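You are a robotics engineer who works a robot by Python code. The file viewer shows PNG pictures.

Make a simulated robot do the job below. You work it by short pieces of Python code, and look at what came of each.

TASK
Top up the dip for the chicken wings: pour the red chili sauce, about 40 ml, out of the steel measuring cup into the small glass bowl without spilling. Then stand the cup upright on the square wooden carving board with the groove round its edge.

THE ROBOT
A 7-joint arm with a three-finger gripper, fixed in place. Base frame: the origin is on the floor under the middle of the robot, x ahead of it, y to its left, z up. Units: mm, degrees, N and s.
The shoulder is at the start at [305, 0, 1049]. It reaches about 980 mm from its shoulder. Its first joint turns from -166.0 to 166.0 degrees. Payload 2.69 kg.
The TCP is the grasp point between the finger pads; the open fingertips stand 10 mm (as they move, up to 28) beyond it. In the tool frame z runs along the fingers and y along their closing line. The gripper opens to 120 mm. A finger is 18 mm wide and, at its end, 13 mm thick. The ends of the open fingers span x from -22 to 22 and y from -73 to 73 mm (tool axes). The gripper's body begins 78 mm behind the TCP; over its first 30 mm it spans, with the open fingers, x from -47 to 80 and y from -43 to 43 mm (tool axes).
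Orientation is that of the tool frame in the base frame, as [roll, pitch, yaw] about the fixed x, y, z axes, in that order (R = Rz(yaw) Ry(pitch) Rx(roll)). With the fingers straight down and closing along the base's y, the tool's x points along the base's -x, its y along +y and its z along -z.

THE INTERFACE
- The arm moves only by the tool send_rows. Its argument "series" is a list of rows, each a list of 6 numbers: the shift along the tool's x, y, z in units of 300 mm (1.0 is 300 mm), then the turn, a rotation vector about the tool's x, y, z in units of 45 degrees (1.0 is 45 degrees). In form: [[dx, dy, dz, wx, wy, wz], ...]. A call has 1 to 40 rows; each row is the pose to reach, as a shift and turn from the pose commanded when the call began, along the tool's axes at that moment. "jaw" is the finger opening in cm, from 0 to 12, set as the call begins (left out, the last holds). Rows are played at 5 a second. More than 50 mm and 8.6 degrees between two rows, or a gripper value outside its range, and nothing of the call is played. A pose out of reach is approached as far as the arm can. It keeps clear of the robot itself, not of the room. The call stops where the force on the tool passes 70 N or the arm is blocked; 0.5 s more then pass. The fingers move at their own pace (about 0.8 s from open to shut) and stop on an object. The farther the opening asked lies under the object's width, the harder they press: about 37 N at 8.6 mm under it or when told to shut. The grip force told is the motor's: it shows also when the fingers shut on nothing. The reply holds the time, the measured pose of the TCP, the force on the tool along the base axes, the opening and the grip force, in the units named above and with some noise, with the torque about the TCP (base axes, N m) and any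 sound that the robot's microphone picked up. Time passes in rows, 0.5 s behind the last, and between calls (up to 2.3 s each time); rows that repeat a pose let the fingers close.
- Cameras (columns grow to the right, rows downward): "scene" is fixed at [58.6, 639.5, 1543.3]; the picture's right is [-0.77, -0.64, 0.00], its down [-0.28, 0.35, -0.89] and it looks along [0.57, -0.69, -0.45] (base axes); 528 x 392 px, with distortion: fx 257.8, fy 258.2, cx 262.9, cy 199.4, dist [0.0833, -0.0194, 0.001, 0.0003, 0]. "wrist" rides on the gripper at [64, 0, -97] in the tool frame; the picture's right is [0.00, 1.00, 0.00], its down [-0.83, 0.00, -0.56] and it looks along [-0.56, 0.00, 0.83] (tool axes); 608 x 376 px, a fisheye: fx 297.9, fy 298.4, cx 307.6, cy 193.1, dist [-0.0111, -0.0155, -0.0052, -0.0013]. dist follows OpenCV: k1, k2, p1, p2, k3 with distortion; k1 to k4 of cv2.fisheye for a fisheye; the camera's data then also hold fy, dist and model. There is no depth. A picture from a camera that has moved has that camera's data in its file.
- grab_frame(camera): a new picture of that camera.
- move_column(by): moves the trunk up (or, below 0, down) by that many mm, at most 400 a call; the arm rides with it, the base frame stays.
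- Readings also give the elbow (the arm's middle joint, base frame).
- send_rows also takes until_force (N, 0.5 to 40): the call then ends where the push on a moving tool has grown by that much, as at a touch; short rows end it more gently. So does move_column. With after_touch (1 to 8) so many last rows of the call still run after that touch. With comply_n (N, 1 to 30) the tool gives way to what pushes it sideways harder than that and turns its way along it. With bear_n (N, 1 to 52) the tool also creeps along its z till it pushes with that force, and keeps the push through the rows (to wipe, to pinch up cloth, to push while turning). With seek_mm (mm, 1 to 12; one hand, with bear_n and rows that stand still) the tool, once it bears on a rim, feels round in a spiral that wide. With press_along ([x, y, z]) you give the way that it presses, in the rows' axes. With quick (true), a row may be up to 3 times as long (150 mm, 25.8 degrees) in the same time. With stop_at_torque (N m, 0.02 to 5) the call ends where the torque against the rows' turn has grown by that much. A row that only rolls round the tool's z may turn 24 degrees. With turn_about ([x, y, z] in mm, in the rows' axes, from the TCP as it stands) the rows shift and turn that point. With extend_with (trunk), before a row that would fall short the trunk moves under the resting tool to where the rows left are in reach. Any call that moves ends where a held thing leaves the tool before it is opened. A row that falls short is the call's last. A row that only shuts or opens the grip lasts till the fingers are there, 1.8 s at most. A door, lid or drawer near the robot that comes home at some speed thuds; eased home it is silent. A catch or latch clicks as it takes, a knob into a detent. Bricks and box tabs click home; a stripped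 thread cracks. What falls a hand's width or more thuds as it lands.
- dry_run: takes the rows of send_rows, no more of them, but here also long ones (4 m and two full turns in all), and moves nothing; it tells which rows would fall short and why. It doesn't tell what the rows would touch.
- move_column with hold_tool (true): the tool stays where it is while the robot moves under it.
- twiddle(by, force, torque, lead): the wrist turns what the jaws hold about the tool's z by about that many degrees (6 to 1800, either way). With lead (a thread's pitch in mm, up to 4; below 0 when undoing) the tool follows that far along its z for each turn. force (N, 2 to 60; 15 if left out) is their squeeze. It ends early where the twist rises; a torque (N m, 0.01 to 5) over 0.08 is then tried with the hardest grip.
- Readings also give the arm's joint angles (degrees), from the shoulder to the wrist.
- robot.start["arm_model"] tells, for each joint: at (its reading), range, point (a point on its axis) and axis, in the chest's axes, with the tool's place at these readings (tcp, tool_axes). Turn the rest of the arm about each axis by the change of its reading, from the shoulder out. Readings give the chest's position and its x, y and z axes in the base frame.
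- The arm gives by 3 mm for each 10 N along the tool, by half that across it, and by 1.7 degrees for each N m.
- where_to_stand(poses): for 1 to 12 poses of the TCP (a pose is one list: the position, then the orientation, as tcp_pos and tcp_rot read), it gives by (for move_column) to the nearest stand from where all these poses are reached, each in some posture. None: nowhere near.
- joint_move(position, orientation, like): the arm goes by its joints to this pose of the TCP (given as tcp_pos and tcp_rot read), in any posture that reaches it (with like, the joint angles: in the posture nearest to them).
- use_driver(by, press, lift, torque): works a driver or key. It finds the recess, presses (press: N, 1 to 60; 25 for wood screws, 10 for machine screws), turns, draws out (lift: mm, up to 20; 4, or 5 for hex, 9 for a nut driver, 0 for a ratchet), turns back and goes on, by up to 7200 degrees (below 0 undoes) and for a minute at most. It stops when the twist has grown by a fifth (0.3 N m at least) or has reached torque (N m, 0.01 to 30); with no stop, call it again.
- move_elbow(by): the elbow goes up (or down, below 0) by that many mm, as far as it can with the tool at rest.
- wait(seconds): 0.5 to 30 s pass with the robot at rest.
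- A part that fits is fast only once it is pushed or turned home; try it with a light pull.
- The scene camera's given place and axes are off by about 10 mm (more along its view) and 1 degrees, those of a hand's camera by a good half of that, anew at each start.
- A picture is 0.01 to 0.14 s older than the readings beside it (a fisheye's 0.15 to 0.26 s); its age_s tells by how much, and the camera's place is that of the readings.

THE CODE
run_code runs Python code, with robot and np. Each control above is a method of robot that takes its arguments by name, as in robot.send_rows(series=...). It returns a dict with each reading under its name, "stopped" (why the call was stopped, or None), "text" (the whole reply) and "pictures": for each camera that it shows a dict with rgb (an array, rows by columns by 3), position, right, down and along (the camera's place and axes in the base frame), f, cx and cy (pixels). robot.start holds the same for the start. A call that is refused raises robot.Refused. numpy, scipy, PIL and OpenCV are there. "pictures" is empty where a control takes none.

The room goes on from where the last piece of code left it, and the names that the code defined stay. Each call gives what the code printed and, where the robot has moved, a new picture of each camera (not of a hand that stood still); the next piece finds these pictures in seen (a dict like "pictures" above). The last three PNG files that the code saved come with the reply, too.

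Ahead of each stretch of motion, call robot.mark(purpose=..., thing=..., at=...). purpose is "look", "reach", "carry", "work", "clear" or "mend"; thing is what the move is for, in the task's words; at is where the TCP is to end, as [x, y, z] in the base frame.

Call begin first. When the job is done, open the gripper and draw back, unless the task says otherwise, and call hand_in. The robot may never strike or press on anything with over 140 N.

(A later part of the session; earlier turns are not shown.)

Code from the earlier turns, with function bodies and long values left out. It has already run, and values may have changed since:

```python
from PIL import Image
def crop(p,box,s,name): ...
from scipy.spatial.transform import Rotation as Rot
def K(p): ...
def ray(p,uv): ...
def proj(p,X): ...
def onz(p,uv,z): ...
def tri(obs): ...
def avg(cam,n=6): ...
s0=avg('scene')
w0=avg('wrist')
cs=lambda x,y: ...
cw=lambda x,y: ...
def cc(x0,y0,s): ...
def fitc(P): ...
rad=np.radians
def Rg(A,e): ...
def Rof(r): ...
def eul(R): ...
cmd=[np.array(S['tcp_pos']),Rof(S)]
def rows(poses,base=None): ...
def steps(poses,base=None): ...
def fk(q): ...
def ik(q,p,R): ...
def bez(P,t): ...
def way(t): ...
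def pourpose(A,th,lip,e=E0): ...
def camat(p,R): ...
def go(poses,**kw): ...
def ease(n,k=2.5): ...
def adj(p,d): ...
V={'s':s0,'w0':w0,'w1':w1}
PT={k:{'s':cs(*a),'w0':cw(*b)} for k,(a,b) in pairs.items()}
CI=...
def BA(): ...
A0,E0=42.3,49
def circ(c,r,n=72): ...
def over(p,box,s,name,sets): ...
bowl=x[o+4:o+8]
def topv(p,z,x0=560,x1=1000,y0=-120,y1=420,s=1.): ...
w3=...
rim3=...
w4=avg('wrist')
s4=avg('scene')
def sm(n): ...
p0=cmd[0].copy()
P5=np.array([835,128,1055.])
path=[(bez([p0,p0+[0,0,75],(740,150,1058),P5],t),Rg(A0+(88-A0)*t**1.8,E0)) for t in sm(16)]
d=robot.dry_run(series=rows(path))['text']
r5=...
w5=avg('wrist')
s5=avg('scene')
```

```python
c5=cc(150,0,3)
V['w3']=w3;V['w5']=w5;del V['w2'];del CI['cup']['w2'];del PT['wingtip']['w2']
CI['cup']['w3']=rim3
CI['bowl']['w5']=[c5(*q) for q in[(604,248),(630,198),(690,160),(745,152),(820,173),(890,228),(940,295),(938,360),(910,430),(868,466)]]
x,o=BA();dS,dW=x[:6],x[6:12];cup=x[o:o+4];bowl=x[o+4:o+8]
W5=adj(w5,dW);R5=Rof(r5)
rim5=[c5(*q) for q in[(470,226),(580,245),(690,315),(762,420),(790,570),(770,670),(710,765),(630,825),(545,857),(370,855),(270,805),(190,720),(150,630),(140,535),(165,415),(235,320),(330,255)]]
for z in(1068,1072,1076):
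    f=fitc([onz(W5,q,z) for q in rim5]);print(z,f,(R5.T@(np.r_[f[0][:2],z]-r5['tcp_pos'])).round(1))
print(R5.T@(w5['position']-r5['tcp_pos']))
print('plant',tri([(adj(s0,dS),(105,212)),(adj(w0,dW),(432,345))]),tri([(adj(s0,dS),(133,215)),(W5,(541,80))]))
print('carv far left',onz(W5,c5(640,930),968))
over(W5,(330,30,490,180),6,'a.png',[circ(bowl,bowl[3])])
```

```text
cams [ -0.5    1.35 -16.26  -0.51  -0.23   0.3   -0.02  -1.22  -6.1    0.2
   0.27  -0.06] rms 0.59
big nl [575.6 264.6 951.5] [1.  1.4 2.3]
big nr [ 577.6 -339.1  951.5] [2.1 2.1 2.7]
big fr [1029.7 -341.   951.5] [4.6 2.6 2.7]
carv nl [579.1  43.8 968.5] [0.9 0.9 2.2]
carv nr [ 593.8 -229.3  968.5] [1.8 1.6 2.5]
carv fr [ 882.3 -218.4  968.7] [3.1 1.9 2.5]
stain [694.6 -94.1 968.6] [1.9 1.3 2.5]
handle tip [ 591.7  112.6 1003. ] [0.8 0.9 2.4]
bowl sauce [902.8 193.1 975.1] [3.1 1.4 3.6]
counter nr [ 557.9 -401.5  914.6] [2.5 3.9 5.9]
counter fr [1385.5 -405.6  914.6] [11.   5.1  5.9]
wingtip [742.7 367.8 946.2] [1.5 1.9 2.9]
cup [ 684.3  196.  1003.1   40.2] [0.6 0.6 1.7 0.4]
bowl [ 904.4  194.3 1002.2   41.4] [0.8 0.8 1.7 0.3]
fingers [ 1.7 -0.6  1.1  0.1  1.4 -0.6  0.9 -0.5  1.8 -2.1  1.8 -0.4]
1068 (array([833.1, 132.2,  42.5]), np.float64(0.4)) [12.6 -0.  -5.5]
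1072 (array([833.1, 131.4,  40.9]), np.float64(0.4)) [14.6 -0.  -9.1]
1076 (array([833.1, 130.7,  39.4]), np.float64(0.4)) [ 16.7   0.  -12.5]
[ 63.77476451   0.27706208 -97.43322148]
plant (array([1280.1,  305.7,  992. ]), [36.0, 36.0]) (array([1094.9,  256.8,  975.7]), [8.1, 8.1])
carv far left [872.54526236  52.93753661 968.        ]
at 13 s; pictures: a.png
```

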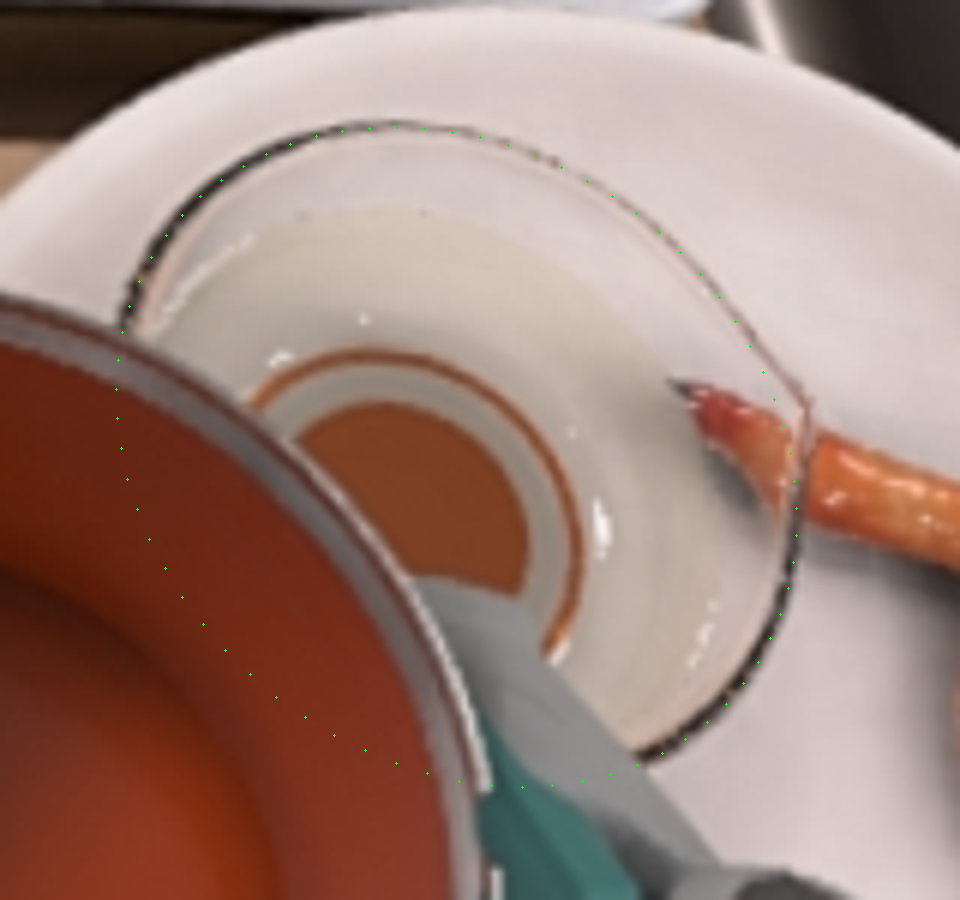

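```python
AP=110;dP=np.array([np.cos(rad(AP)),np.sin(rad(AP)),0])
def pp(A,th,lip):
    d=np.array([np.cos(rad(A)),np.sin(rad(A)),0]);T=Rot.from_rotvec(np.cross([0,0,1],d)*rad(th)).as_matrix()
    return np.array(lip)+T@(-45.2*d+np.array([0,0,-18])),T@Rg(A,E0)
def lipat(th): return bowl[:3]-dP*np.interp(th,[45,90,120],[9,7,4])+[0,0,np.interp(th,[45,55,65,75,85,100,120],[38,30,24,20,18,18,21])]
Rl=Rg(0,E0)
cupP=np.vstack([circ((4.8,0,18-h),40.4-6.4*h/52) for h in np.linspace(0,52,14)])@Rl
finP=np.array([[a,b,c] for a in(-22,0,22) for b in(-55,-38,38,55) for c in(-40,-10,23)],float)
bodyP=np.array([[a,b,c] for a in(-47,85) for b in(-43,43) for c in(-78,-120)],float)
for th in(45,55,65,75,85,100,110,120):
    p,R=pp(AP,th,lipat(th));B=circ(bowl,42)
    print(th,p.round(),[np.linalg.norm((p+Q@R.T)[:,None]-B[None],axis=2).min().round(1) for Q in(cupP,finP)],(p+bodyP@R.T)[:,2].min().round())
d5=np.array([np.cos(rad(88)),np.sin(rad(88)),0]);L5=cmd[0]+45.2*d5+[0,0,18];L6=lipat(45)
path=[pp(88+(AP-88)*t,45*t**1.3,bez([L5,(880,183,1068),L6],t)) for t in sm(14)]
print(steps(path),min(np.linalg.norm((p+cupP@R.T)[:,None]-B[None],axis=2).min() for p,R in path))
d=robot.dry_run(series=rows(path+[pp(AP,th,lipat(th)) for th in range(50,121,5)]))['text'];print(d)
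if 'every row' in d:
    robot.mark(purpose='work',thing='pour the chili sauce from the steel measuring cup into the small glass bowl',at=path[-1][0].round().tolist())
    r6=go(path)
```

```text
45 [ 923.  144. 1059.] [np.float64(9.7), np.float64(33.9)] 1131.0
55 [ 921.  148. 1059.] [np.float64(10.8), np.float64(30.3)] 1114.0
65 [ 919.  153. 1060.] [np.float64(12.4), np.float64(28.6)] 1096.0
75 [ 917.  160. 1061.] [np.float64(15.0), np.float64(28.6)] 1078.0
85 [ 914.  167. 1064.] [np.float64(19.3), np.float64(30.3)] 1061.0
100 [ 910.  179. 1068.] [np.float64(27.8), np.float64(35.1)] 1035.0
110 [ 907.  188. 1070.] [np.float64(32.3), np.float64(39.4)] 1019.0
120 [ 903.  197. 1071.] [np.float64(33.2), np.float64(43.2)] 1003.0
(np.float64(9.9), np.float64(5.7)) 8.078970816440608
every row is in reach
time: 16.1
tcp_pos: [922.0, 144.2, 1061.0]
tcp_rot: [-179.8, 4.1, 109.9]
wrist_force: [-1.9, -1.0, -1.5]
moment: [0.01, 0.05, -0.06]
gripper_width: 76.2
grasp_force: 28.9
joint angles: [-8.3, 40.3, 12.5, 60.9, -12.4, 79.7, 90.2]
elbow: [583.2, 50.2, 1324.4]
joints allow a turn about the tool's z of: [90.0, -280.0]
trunk travel left (down, up): [-345.0, 240.0]
chest position: [306.9, 0.7, 1046.7]
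chest axes: [[1.0, 0.0, -0.0013], [0.0, 1.0, -0.0005], [0.0013, 0.0005, 1.0]]
err [-0.8  0.4  1.6] [-0.2  0.2 -0.1]
at 16 s; pictures: scene, wrist
```

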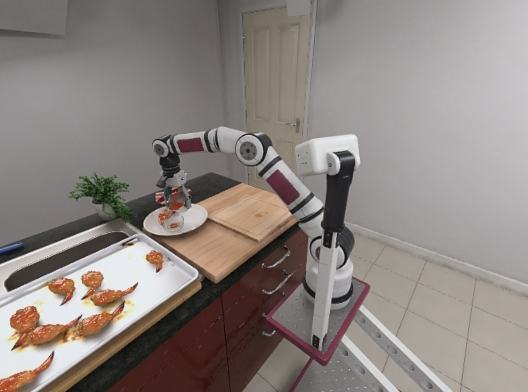

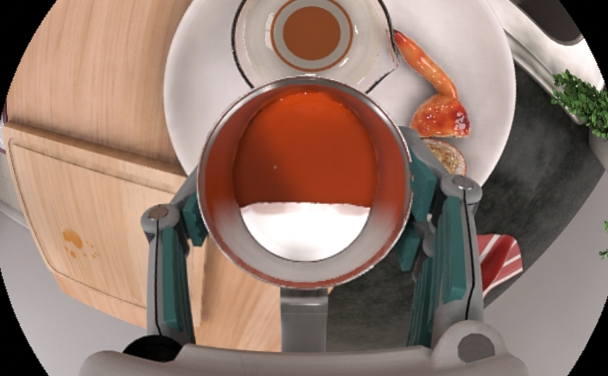

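```python
w6=avg('wrist');s6=avg('scene')
over(adj(w6,dW),(130,0,480,330),3,'a.png',[circ(bowl,bowl[3]),circ((*L6[:2],978),2)])
crop(s6,(115,150,225,250),9,'c.png')
```

```text
at 23 s; pictures: a.png, c.png
```

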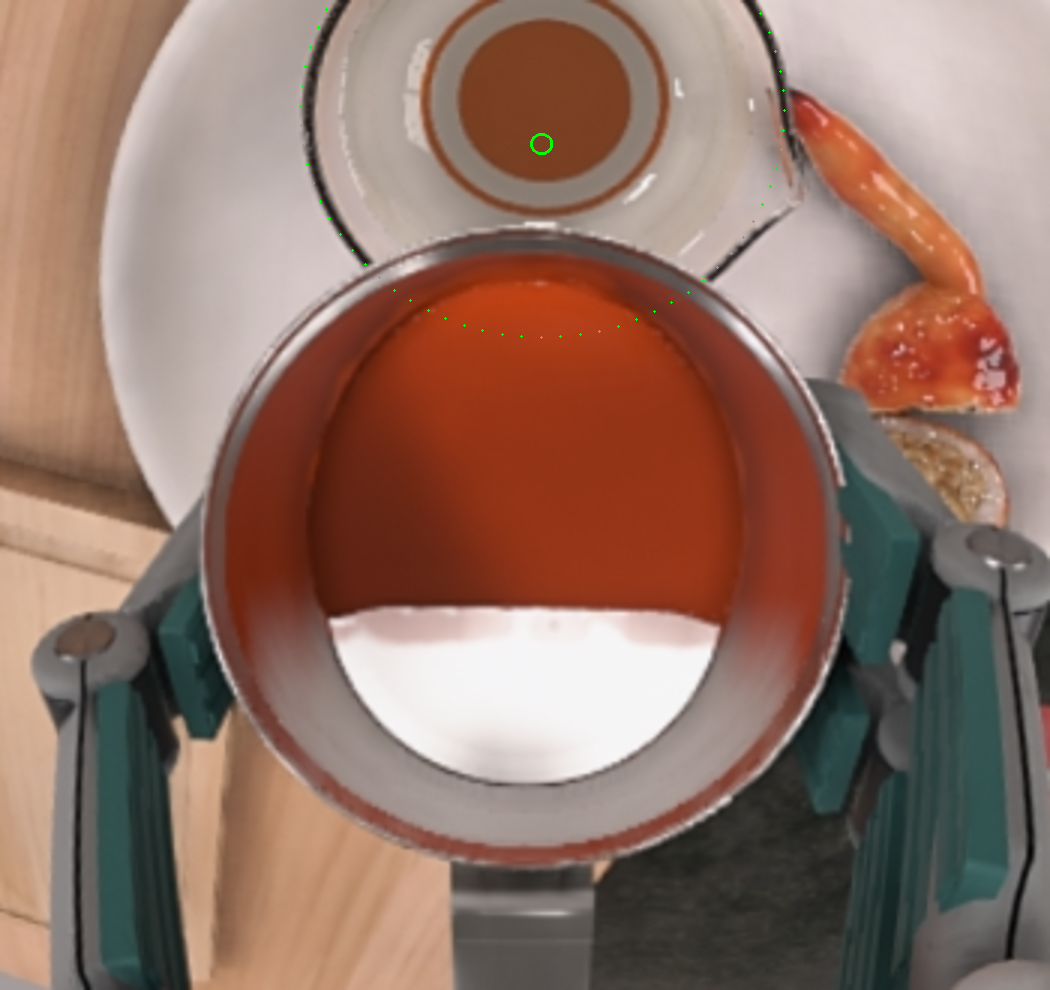

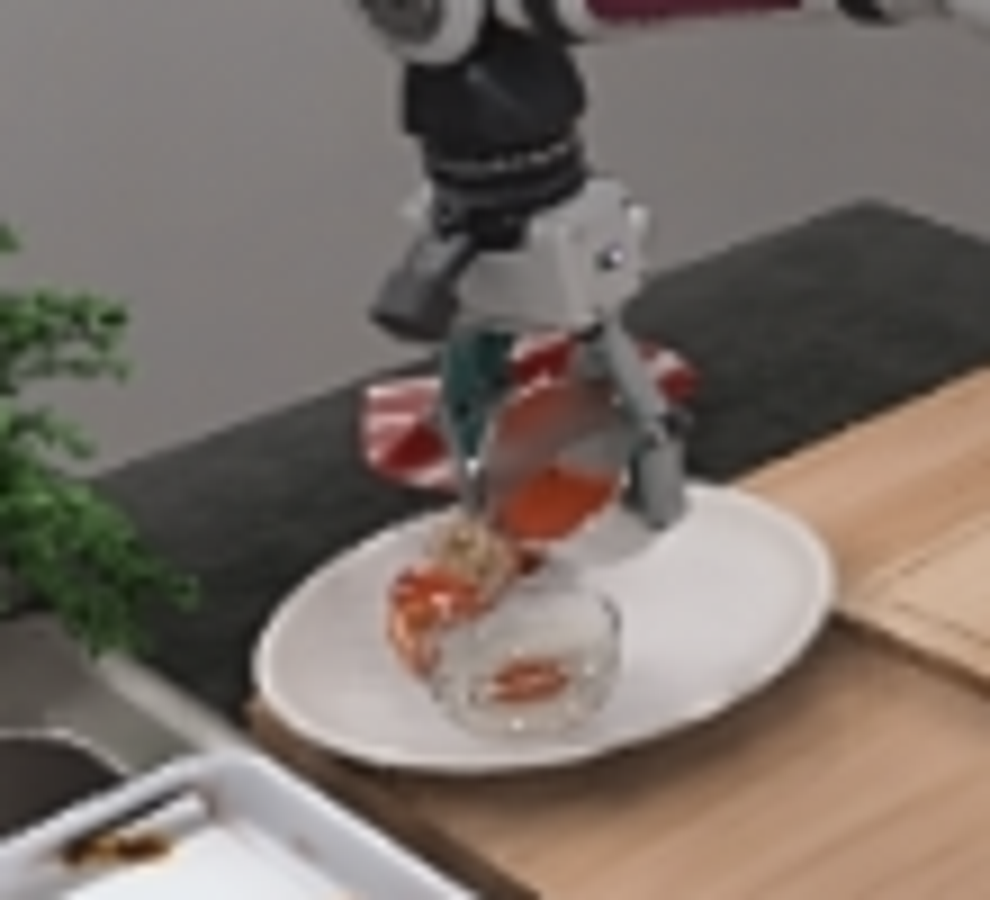

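```python
path=[pp(AP,th,lipat(th)) for th in 45+57*ease(30,3)]
robot.mark(purpose='work',thing='pour the chili sauce from the steel measuring cup into the small glass bowl',at=path[-1][0].round().tolist())
r7=go(path)
for c,b,s,n in(('wrist',(130,0,480,330),3,'a.png'),('scene',(95,160,225,260),8,'c.png')):
    p=r7['pictures'].get(c) or robot.grab_frame(camera=c)['pictures'][c];crop(p,b,s,n)
```

```text
time: 29.8
tcp_pos: [907.4, 180.3, 1069.9]
tcp_rot: [-179.5, 61.0, 110.4]
wrist_force: [-0.5, 0.7, -1.2]
moment: [0.02, -0.02, 0.01]
gripper_width: 76.2
grasp_force: 27.9
joint angles: [-38.8, 47.4, -6.9, 65.9, -53.4, 88.7, 115.6]
elbow: [554.6, 196.2, 1284.9]
joints allow a turn about the tool's z of: [60.0, -290.0]
trunk travel left (down, up): [-345.0, 240.0]
chest position: [306.7, 1.2, 1046.9]
chest axes: [[1.0, 0.0, -0.0012], [0.0, 1.0, -0.0009], [0.0012, 0.0009, 1.0]]
err [-1.8 -0.8  1.4] [-0.1  0.2 -0. ]
at 31 s; pictures: scene, wrist, a.png, c.png
```

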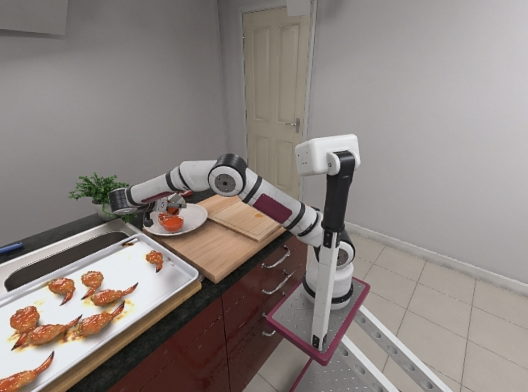

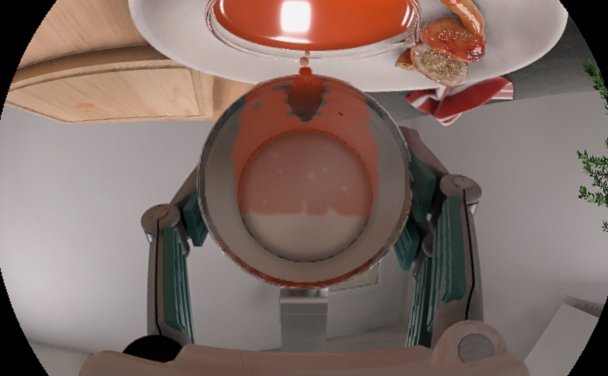

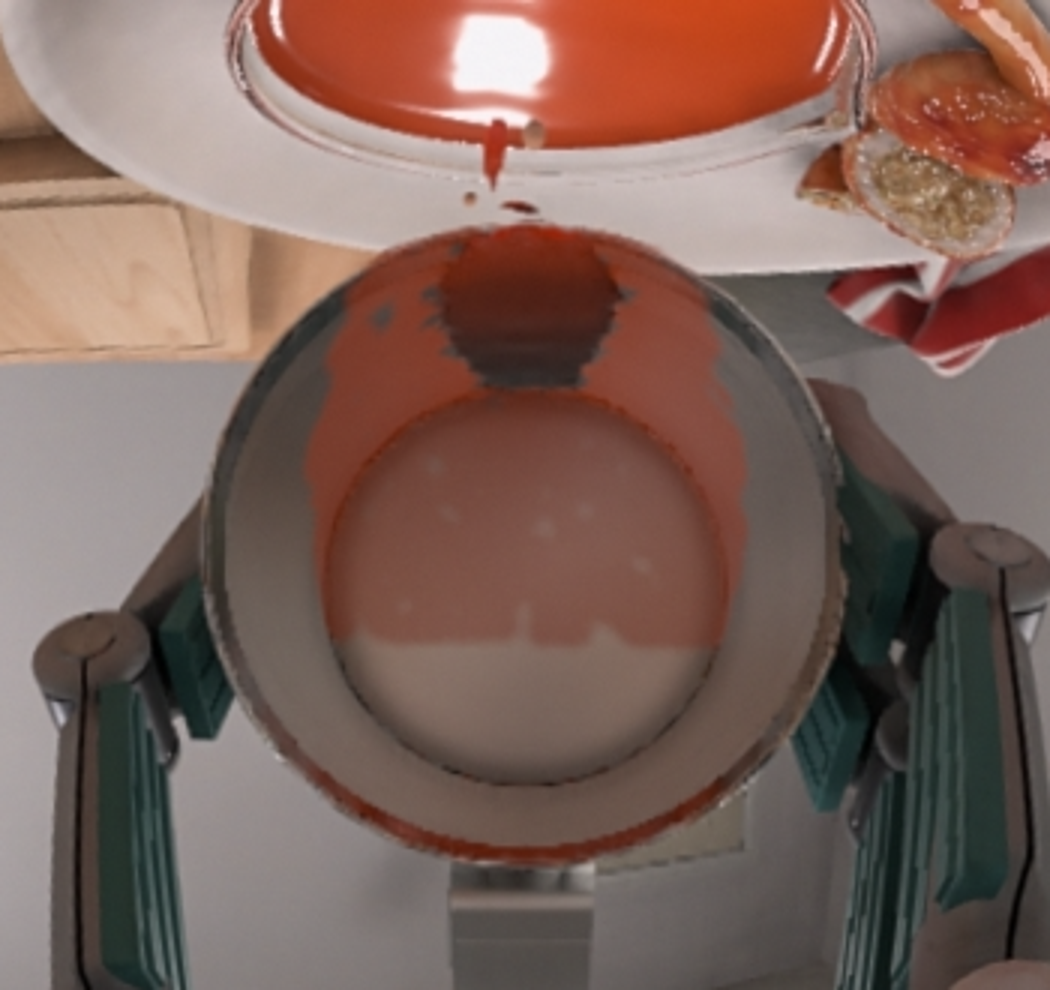

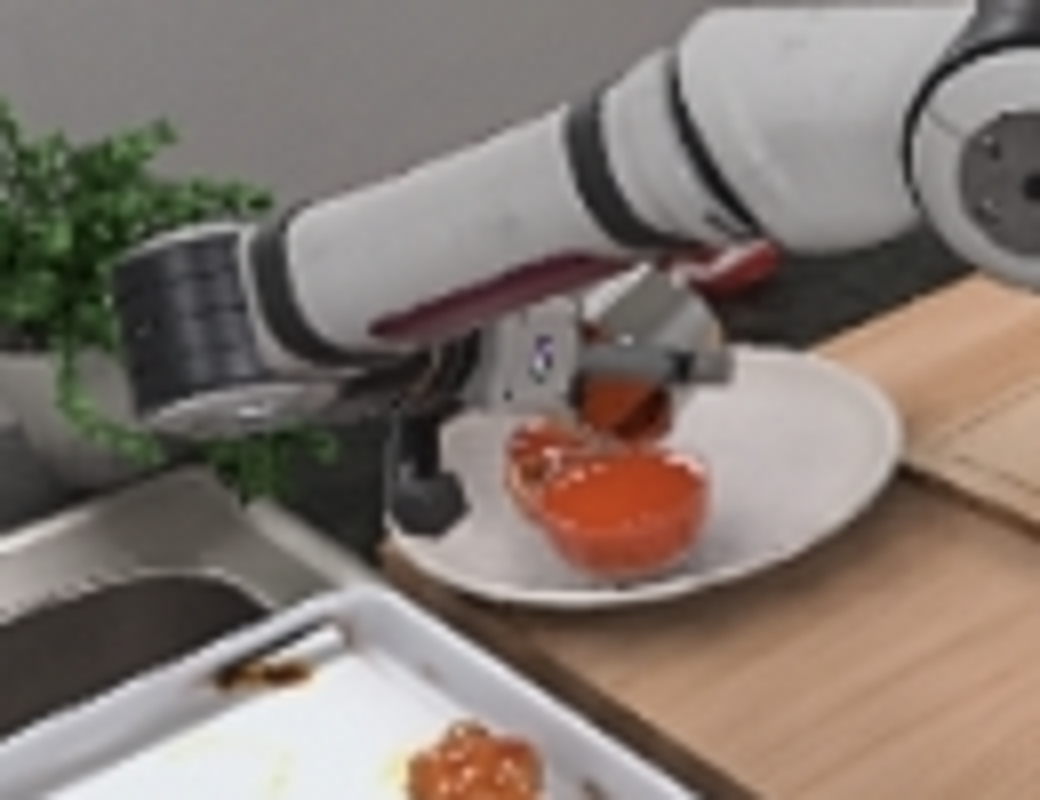

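```python
r=robot.wait(seconds=3);print(r['text'])
p=robot.grab_frame(camera='wrist')['pictures']['wrist'];crop(p,(130,0,480,330),3,'a.png')
```

```text
time: 36.9
tcp_pos: [907.4, 180.4, 1069.7]
tcp_rot: [-179.5, 61.0, 110.5]
wrist_force: [-0.8, -0.5, -1.0]
mean force: [-0.13, -0.05, -0.8]
moment: [-0.03, -0.03, -0.01]
gripper_width: 76.2
grasp_force: 28.2
joint angles: [-38.8, 47.4, -6.9, 65.9, -53.4, 88.6, 115.6]
elbow: [554.6, 196.2, 1284.9]
trunk travel left (down, up): [-345.0, 240.0]
chest position: [306.7, 1.2, 1046.9]
chest axes: [[1.0, 0.0, -0.0012], [0.0, 1.0, -0.0009], [0.0012, 0.0009, 1.0]]
at 37 s; pictures: scene, wrist, a.png
```

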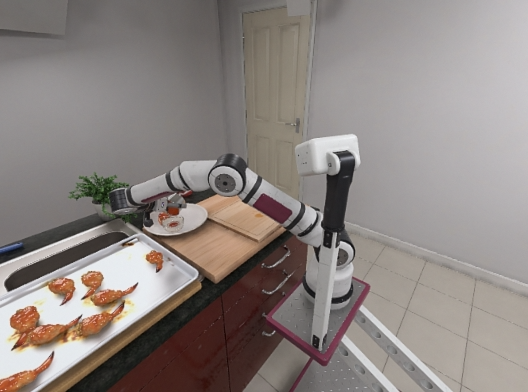

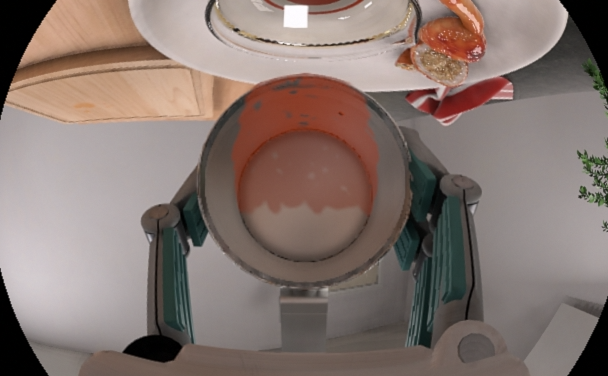

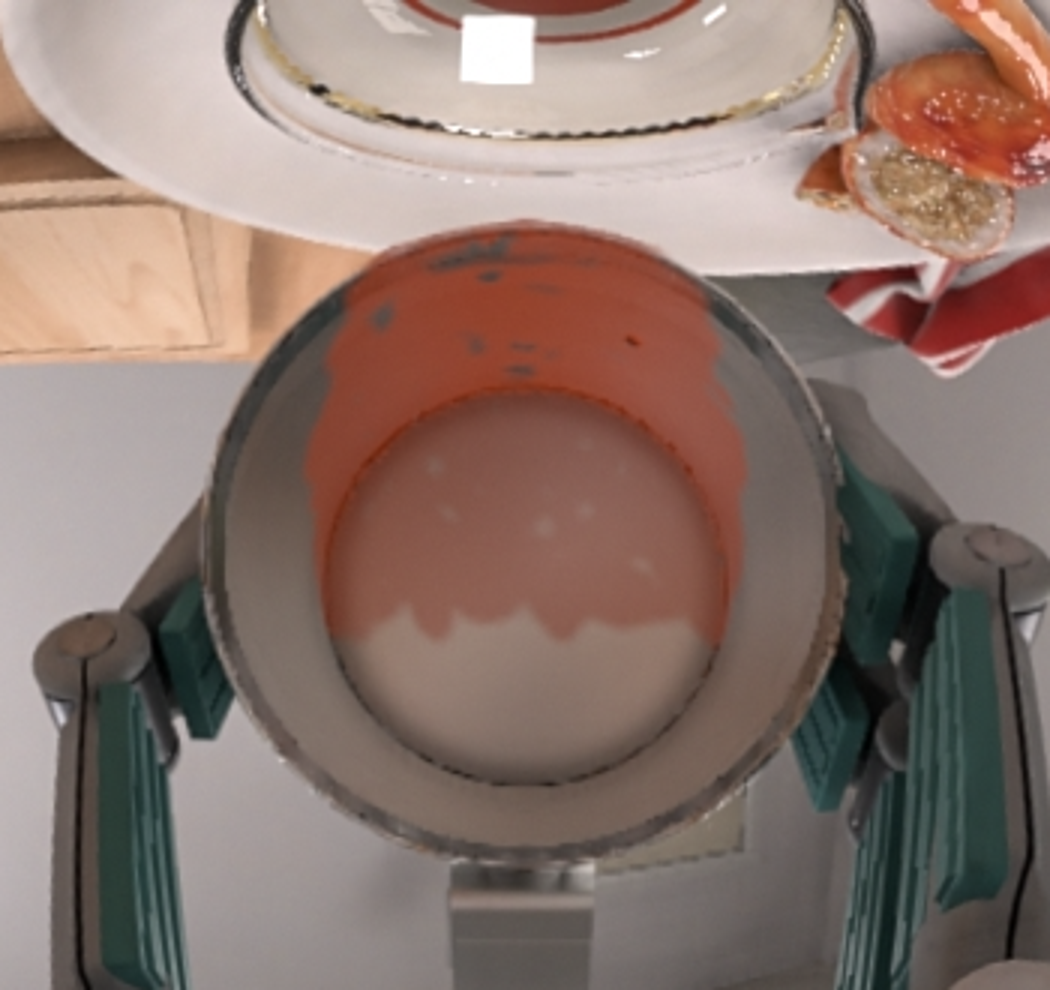

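```python
AE=100;dE=np.array([np.cos(rad(AE)),np.sin(rad(AE)),0])
PL=np.array([777,-62,1000.5])-4.8*dE
LE=PL+[0,0,14]+45.2*dE+[0,0,18]
ths=[100,96,90,83,76,69,62,55]
path=[pp(AP,th,lipat(th)+[0,0,(102-th)*.2]) for th in ths]
La=lipat(55)+[0,0,47*.2]
n=17
for i,t in enumerate(sm(n)):
    u=min(1,(i+1)/13);th=55*(1-u)**1.7
    L=bez([La,La+[-15,-30,35],LE+[10,20,55],LE],t)+[0,0,12*np.sin(np.pi*min(1,(i+1)/8))]
    path.append(pp(AP+(AE-AP)*t,th,L))
print(steps(path))
for p,R in path:
    Q=p+cupP@R.T;print(p.round(),Q[:,2].min().round(),np.linalg.norm(Q[:,None]-B[None],axis=2).min().round())
d=robot.dry_run(series=rows(path+[(PL,Rg(AE,E0))]))['text'];print(d)
if 'every row' in d and steps(path)[1]<8.6:
    robot.mark(purpose='carry',thing='steel measuring cup to the square wooden carving board',at=PL.round().tolist())
    r8=go(path)
```

```text
(np.float64(29.6), np.float64(7.0))
[ 910.  179. 1068.] 1021.0 28.0
[ 911.  176. 1068.] 1021.0 27.0
[ 913.  171. 1068.] 1023.0 25.0
[ 915.  165. 1067.] 1024.0 22.0
[ 917.  160. 1067.] 1021.0 21.0
[ 918.  156. 1067.] 1019.0 20.0
[ 920.  152. 1067.] 1017.0 19.0
[ 921.  148. 1068.] 1017.0 19.0
[ 922.  144. 1069.] 1017.0 18.0
[ 921.  139. 1070.] 1019.0 19.0
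[ 917.  132. 1072.] 1022.0 22.0
[ 911.  121. 1073.] 1025.0 27.0
[ 902.  107. 1073.] 1026.0 34.0
[ 890.   89. 1071.] 1026.0 46.0
[ 875.   68. 1067.] 1024.0 63.0
[ 858.   44. 1061.] 1021.0 85.0
[ 840.   21. 1059.] 1020.0 110.0
[ 824.   -2. 1054.] 1017.0 135.0
[ 809.  -22. 1048.] 1013.0 157.0
[ 797.  -38. 1041.] 1007.0 176.0
[ 789.  -51. 1034.] 1000.0 189.0
[ 783.  -59. 1027.] 993.0 198.0
[ 780.  -64. 1021.] 987.0 203.0
[ 778.  -66. 1016.] 982.0 205.0
[ 778.  -67. 1014.] 980.0 206.0
every row is in reach
time: 42.1
tcp_pos: [777.3, -67.1, 1017.1]
tcp_rot: [179.7, -40.8, 100.2]
wrist_force: [-1.1, 0.0, -0.9]
moment: [0.03, -0.05, 0.01]
gripper_width: 76.2
grasp_force: 27.9
joint angles: [39.2, 32.8, 21.9, 93.7, 24.1, 77.6, 51.5]
elbow: [501.4, -140.7, 1359.8]
joints allow a turn about the tool's z of: [130.0, -300.0]
trunk travel left (down, up): [-345.0, 240.0]
chest position: [306.2, 0.1, 1047.0]
chest axes: [[1.0, 0.0, -0.001], [0.0, 1.0, 0.0002], [0.001, -0.0002, 1.0]]
err [-0.5 -0.4  2.6] [-0.2 -0.3  0. ]
at 42 s; pictures: scene, wrist
```

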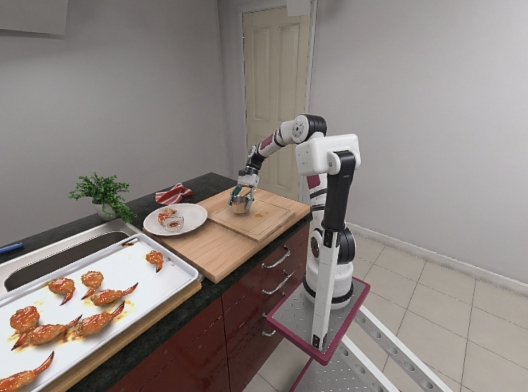

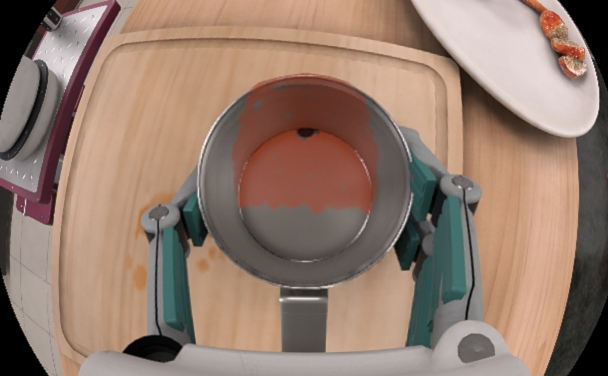

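```python
p0,R0_=cmd[0].copy(),cmd[1].copy()
path=[(p0-[0,0,h],R0_) for h in(4,8,11,13,14.5,16,17.5,19,20.5,22,23.5)]
r9=go(path,until_force=3.5)
```

```text
time: 44.8
tcp_pos: [777.9, -67.4, 1000.4]
tcp_rot: [180.0, -40.7, 100.1]
wrist_force: [-1.2, -1.2, -0.2]
moment: [-0.03, 0.01, 0.01]
gripper_width: 76.2
grasp_force: 28.0
joint angles: [40.2, 34.2, 23.3, 94.7, 23.1, 75.6, 51.4]
elbow: [507.1, -151.7, 1353.8]
joints allow a turn about the tool's z of: [130.0, -300.0]
trunk travel left (down, up): [-345.0, 241.0]
chest position: [307.1, -1.7, 1048.3]
chest axes: [[1.0, 0.0, -0.0011], [0.0, 1.0, 0.0003], [0.0011, -0.0003, 1.0]]
stopped in row 8: the force on the tool changed by as much as was asked; the commanded pose now lies on the row's line, as far along as the tool got
err [ 0.1 -0.7  9.4] [-0.3 -0.1  0.1]
at 45 s; pictures: scene, wrist
```

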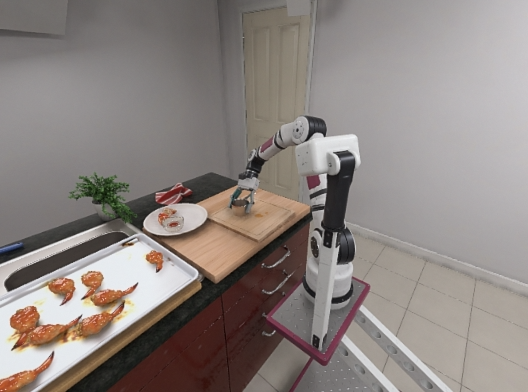

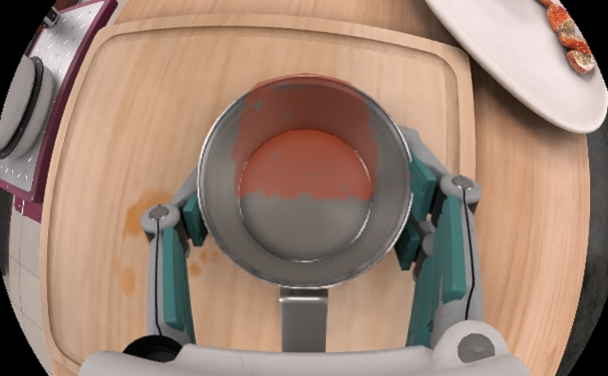

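```python
p0,R0_=cmd[0].copy(),cmd[1].copy()
PE=p0+[0,0,150]-50*dE
robot.mark(purpose='clear',thing='steel measuring cup',at=PE.round().tolist())
path=[(p0,R0_)]*3+[(bez([p0,p0+[0,0,70]-8*dE,PE],t),R0_) for t in sm(9)]
r10=go(path,jaw=12)
wE=avg('wrist',3);sE=avg('scene',4)
crop(sE,(130,165,330,295),6,'a.png');crop(wE,(0,0,608,376),2,'b.png')
im=np.hstack([s0['rgb'][195:243,138:213],sE['rgb'][195:243,138:213]]);Image.fromarray(im).resize((1500,480),Image.BICUBIC).save('c.png')
```

```text
time: 48.6
tcp_pos: [785.6, -117.4, 1150.6]
tcp_rot: [-180.0, -41.0, 99.9]
wrist_force: [0.2, -0.1, 0.2]
moment: [-0.03, 0.0, 0.0]
gripper_width: 120.2
grasp_force: 0.0
joint angles: [41.6, 30.5, 21.9, 73.8, 23.8, 99.2, 58.8]
elbow: [485.7, -140.8, 1368.0]
joints allow a turn about the tool's z of: [120.0, -290.0]
trunk travel left (down, up): [-345.0, 241.0]
chest position: [307.0, -1.7, 1048.3]
chest axes: [[1.0, 0.0, -0.0011], [0.0, 1.0, 0.0003], [0.0011, -0.0003, 1.0]]
err [-1.  -0.8  0.2] [ 0.3  0.1 -0.2]
at 49 s; pictures: scene, wrist, a.png, b.png, c.png
```

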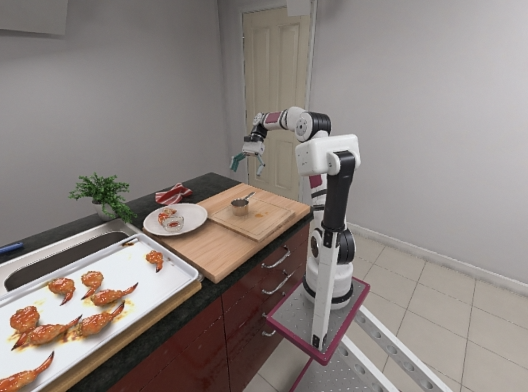

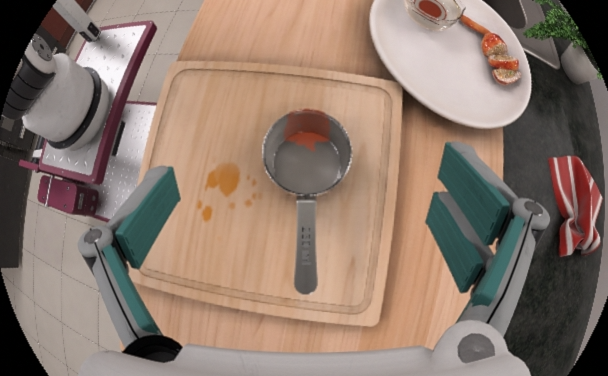

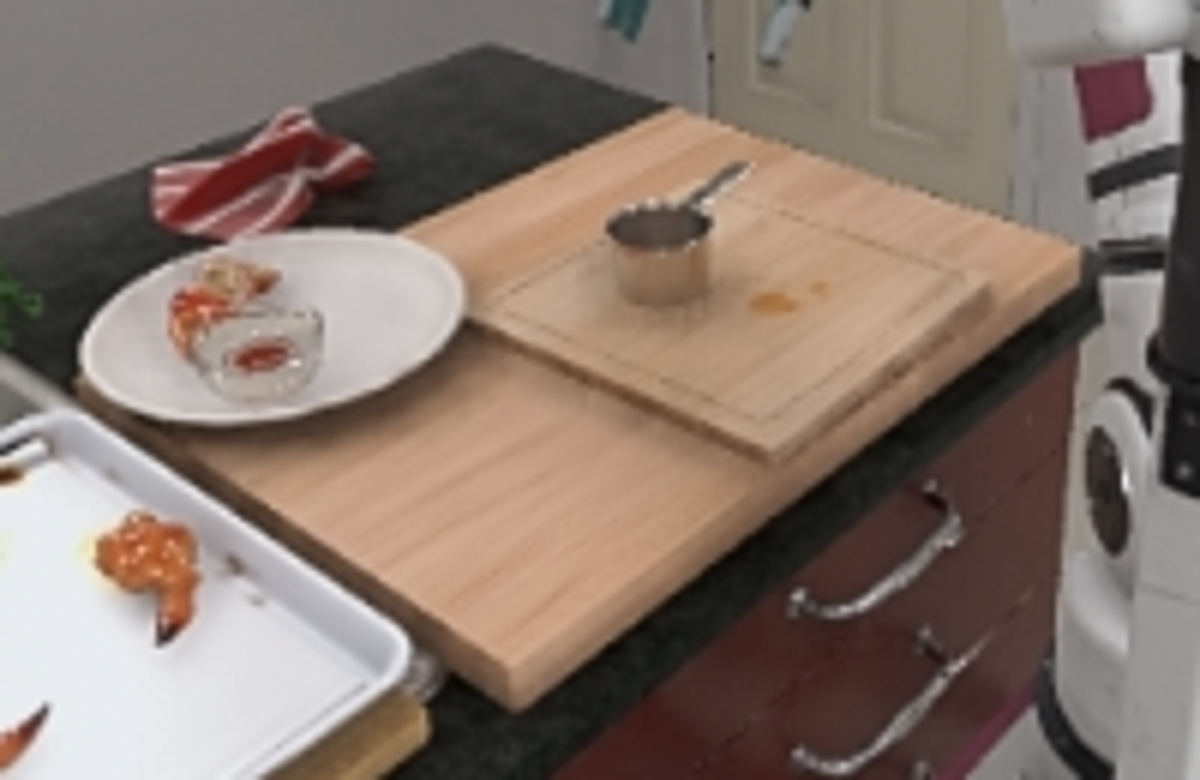

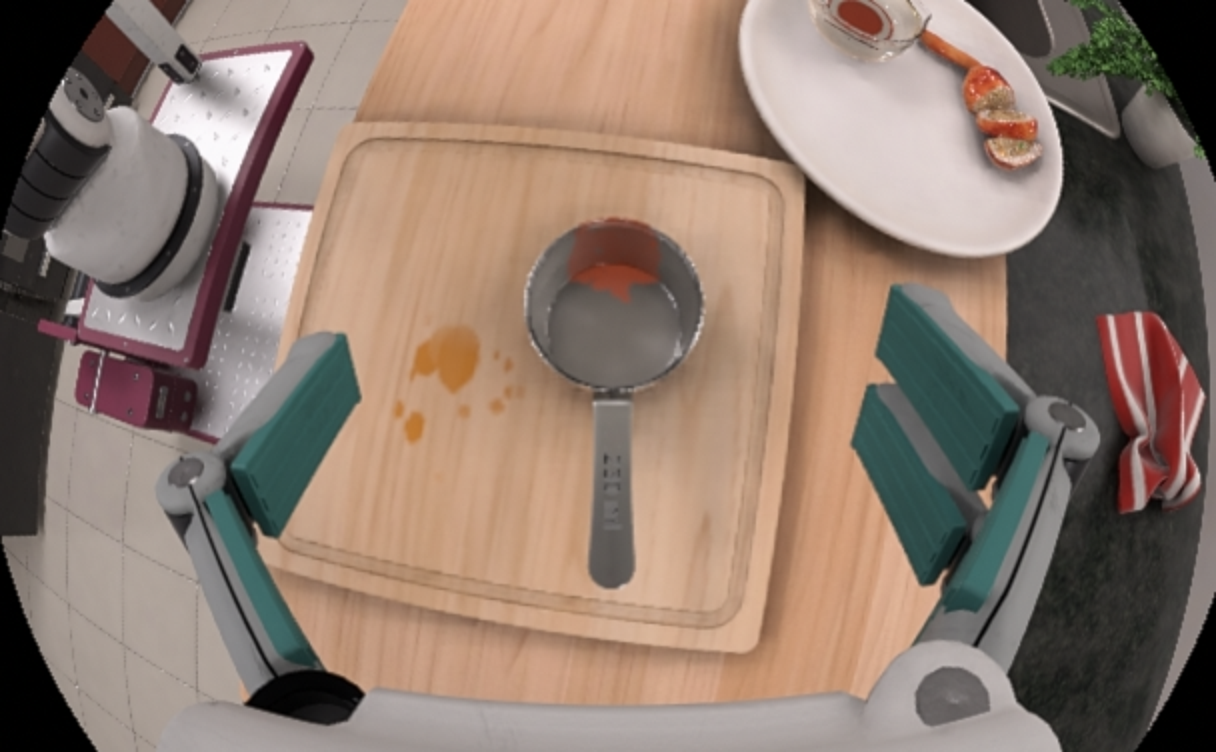

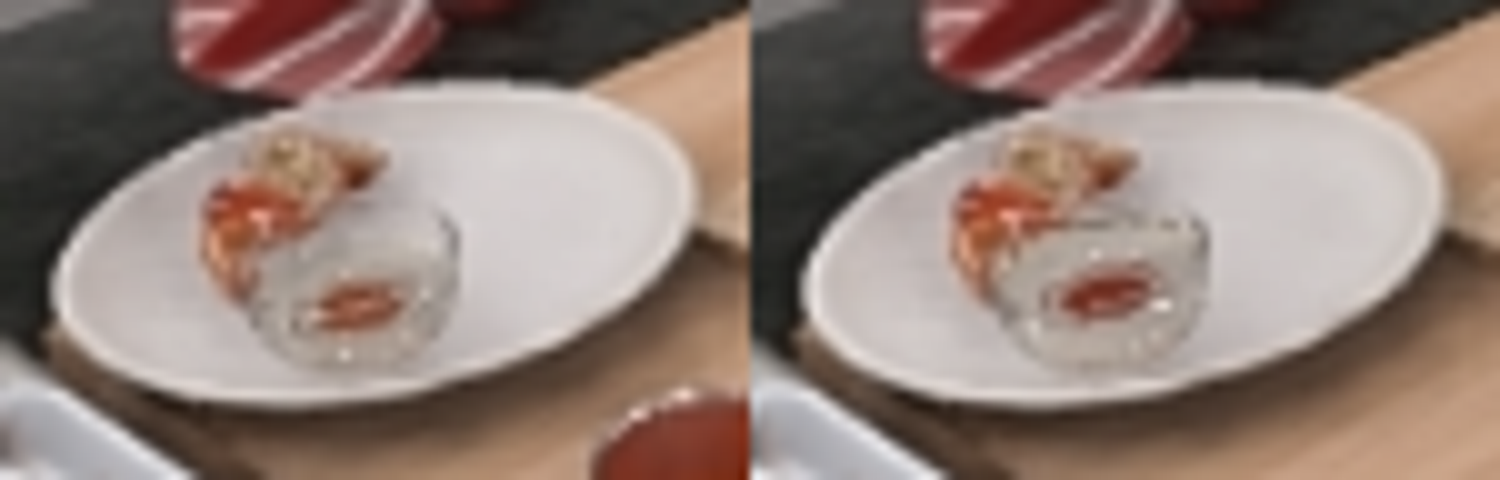

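Request:
hand_in()

```text
Handed in.
```

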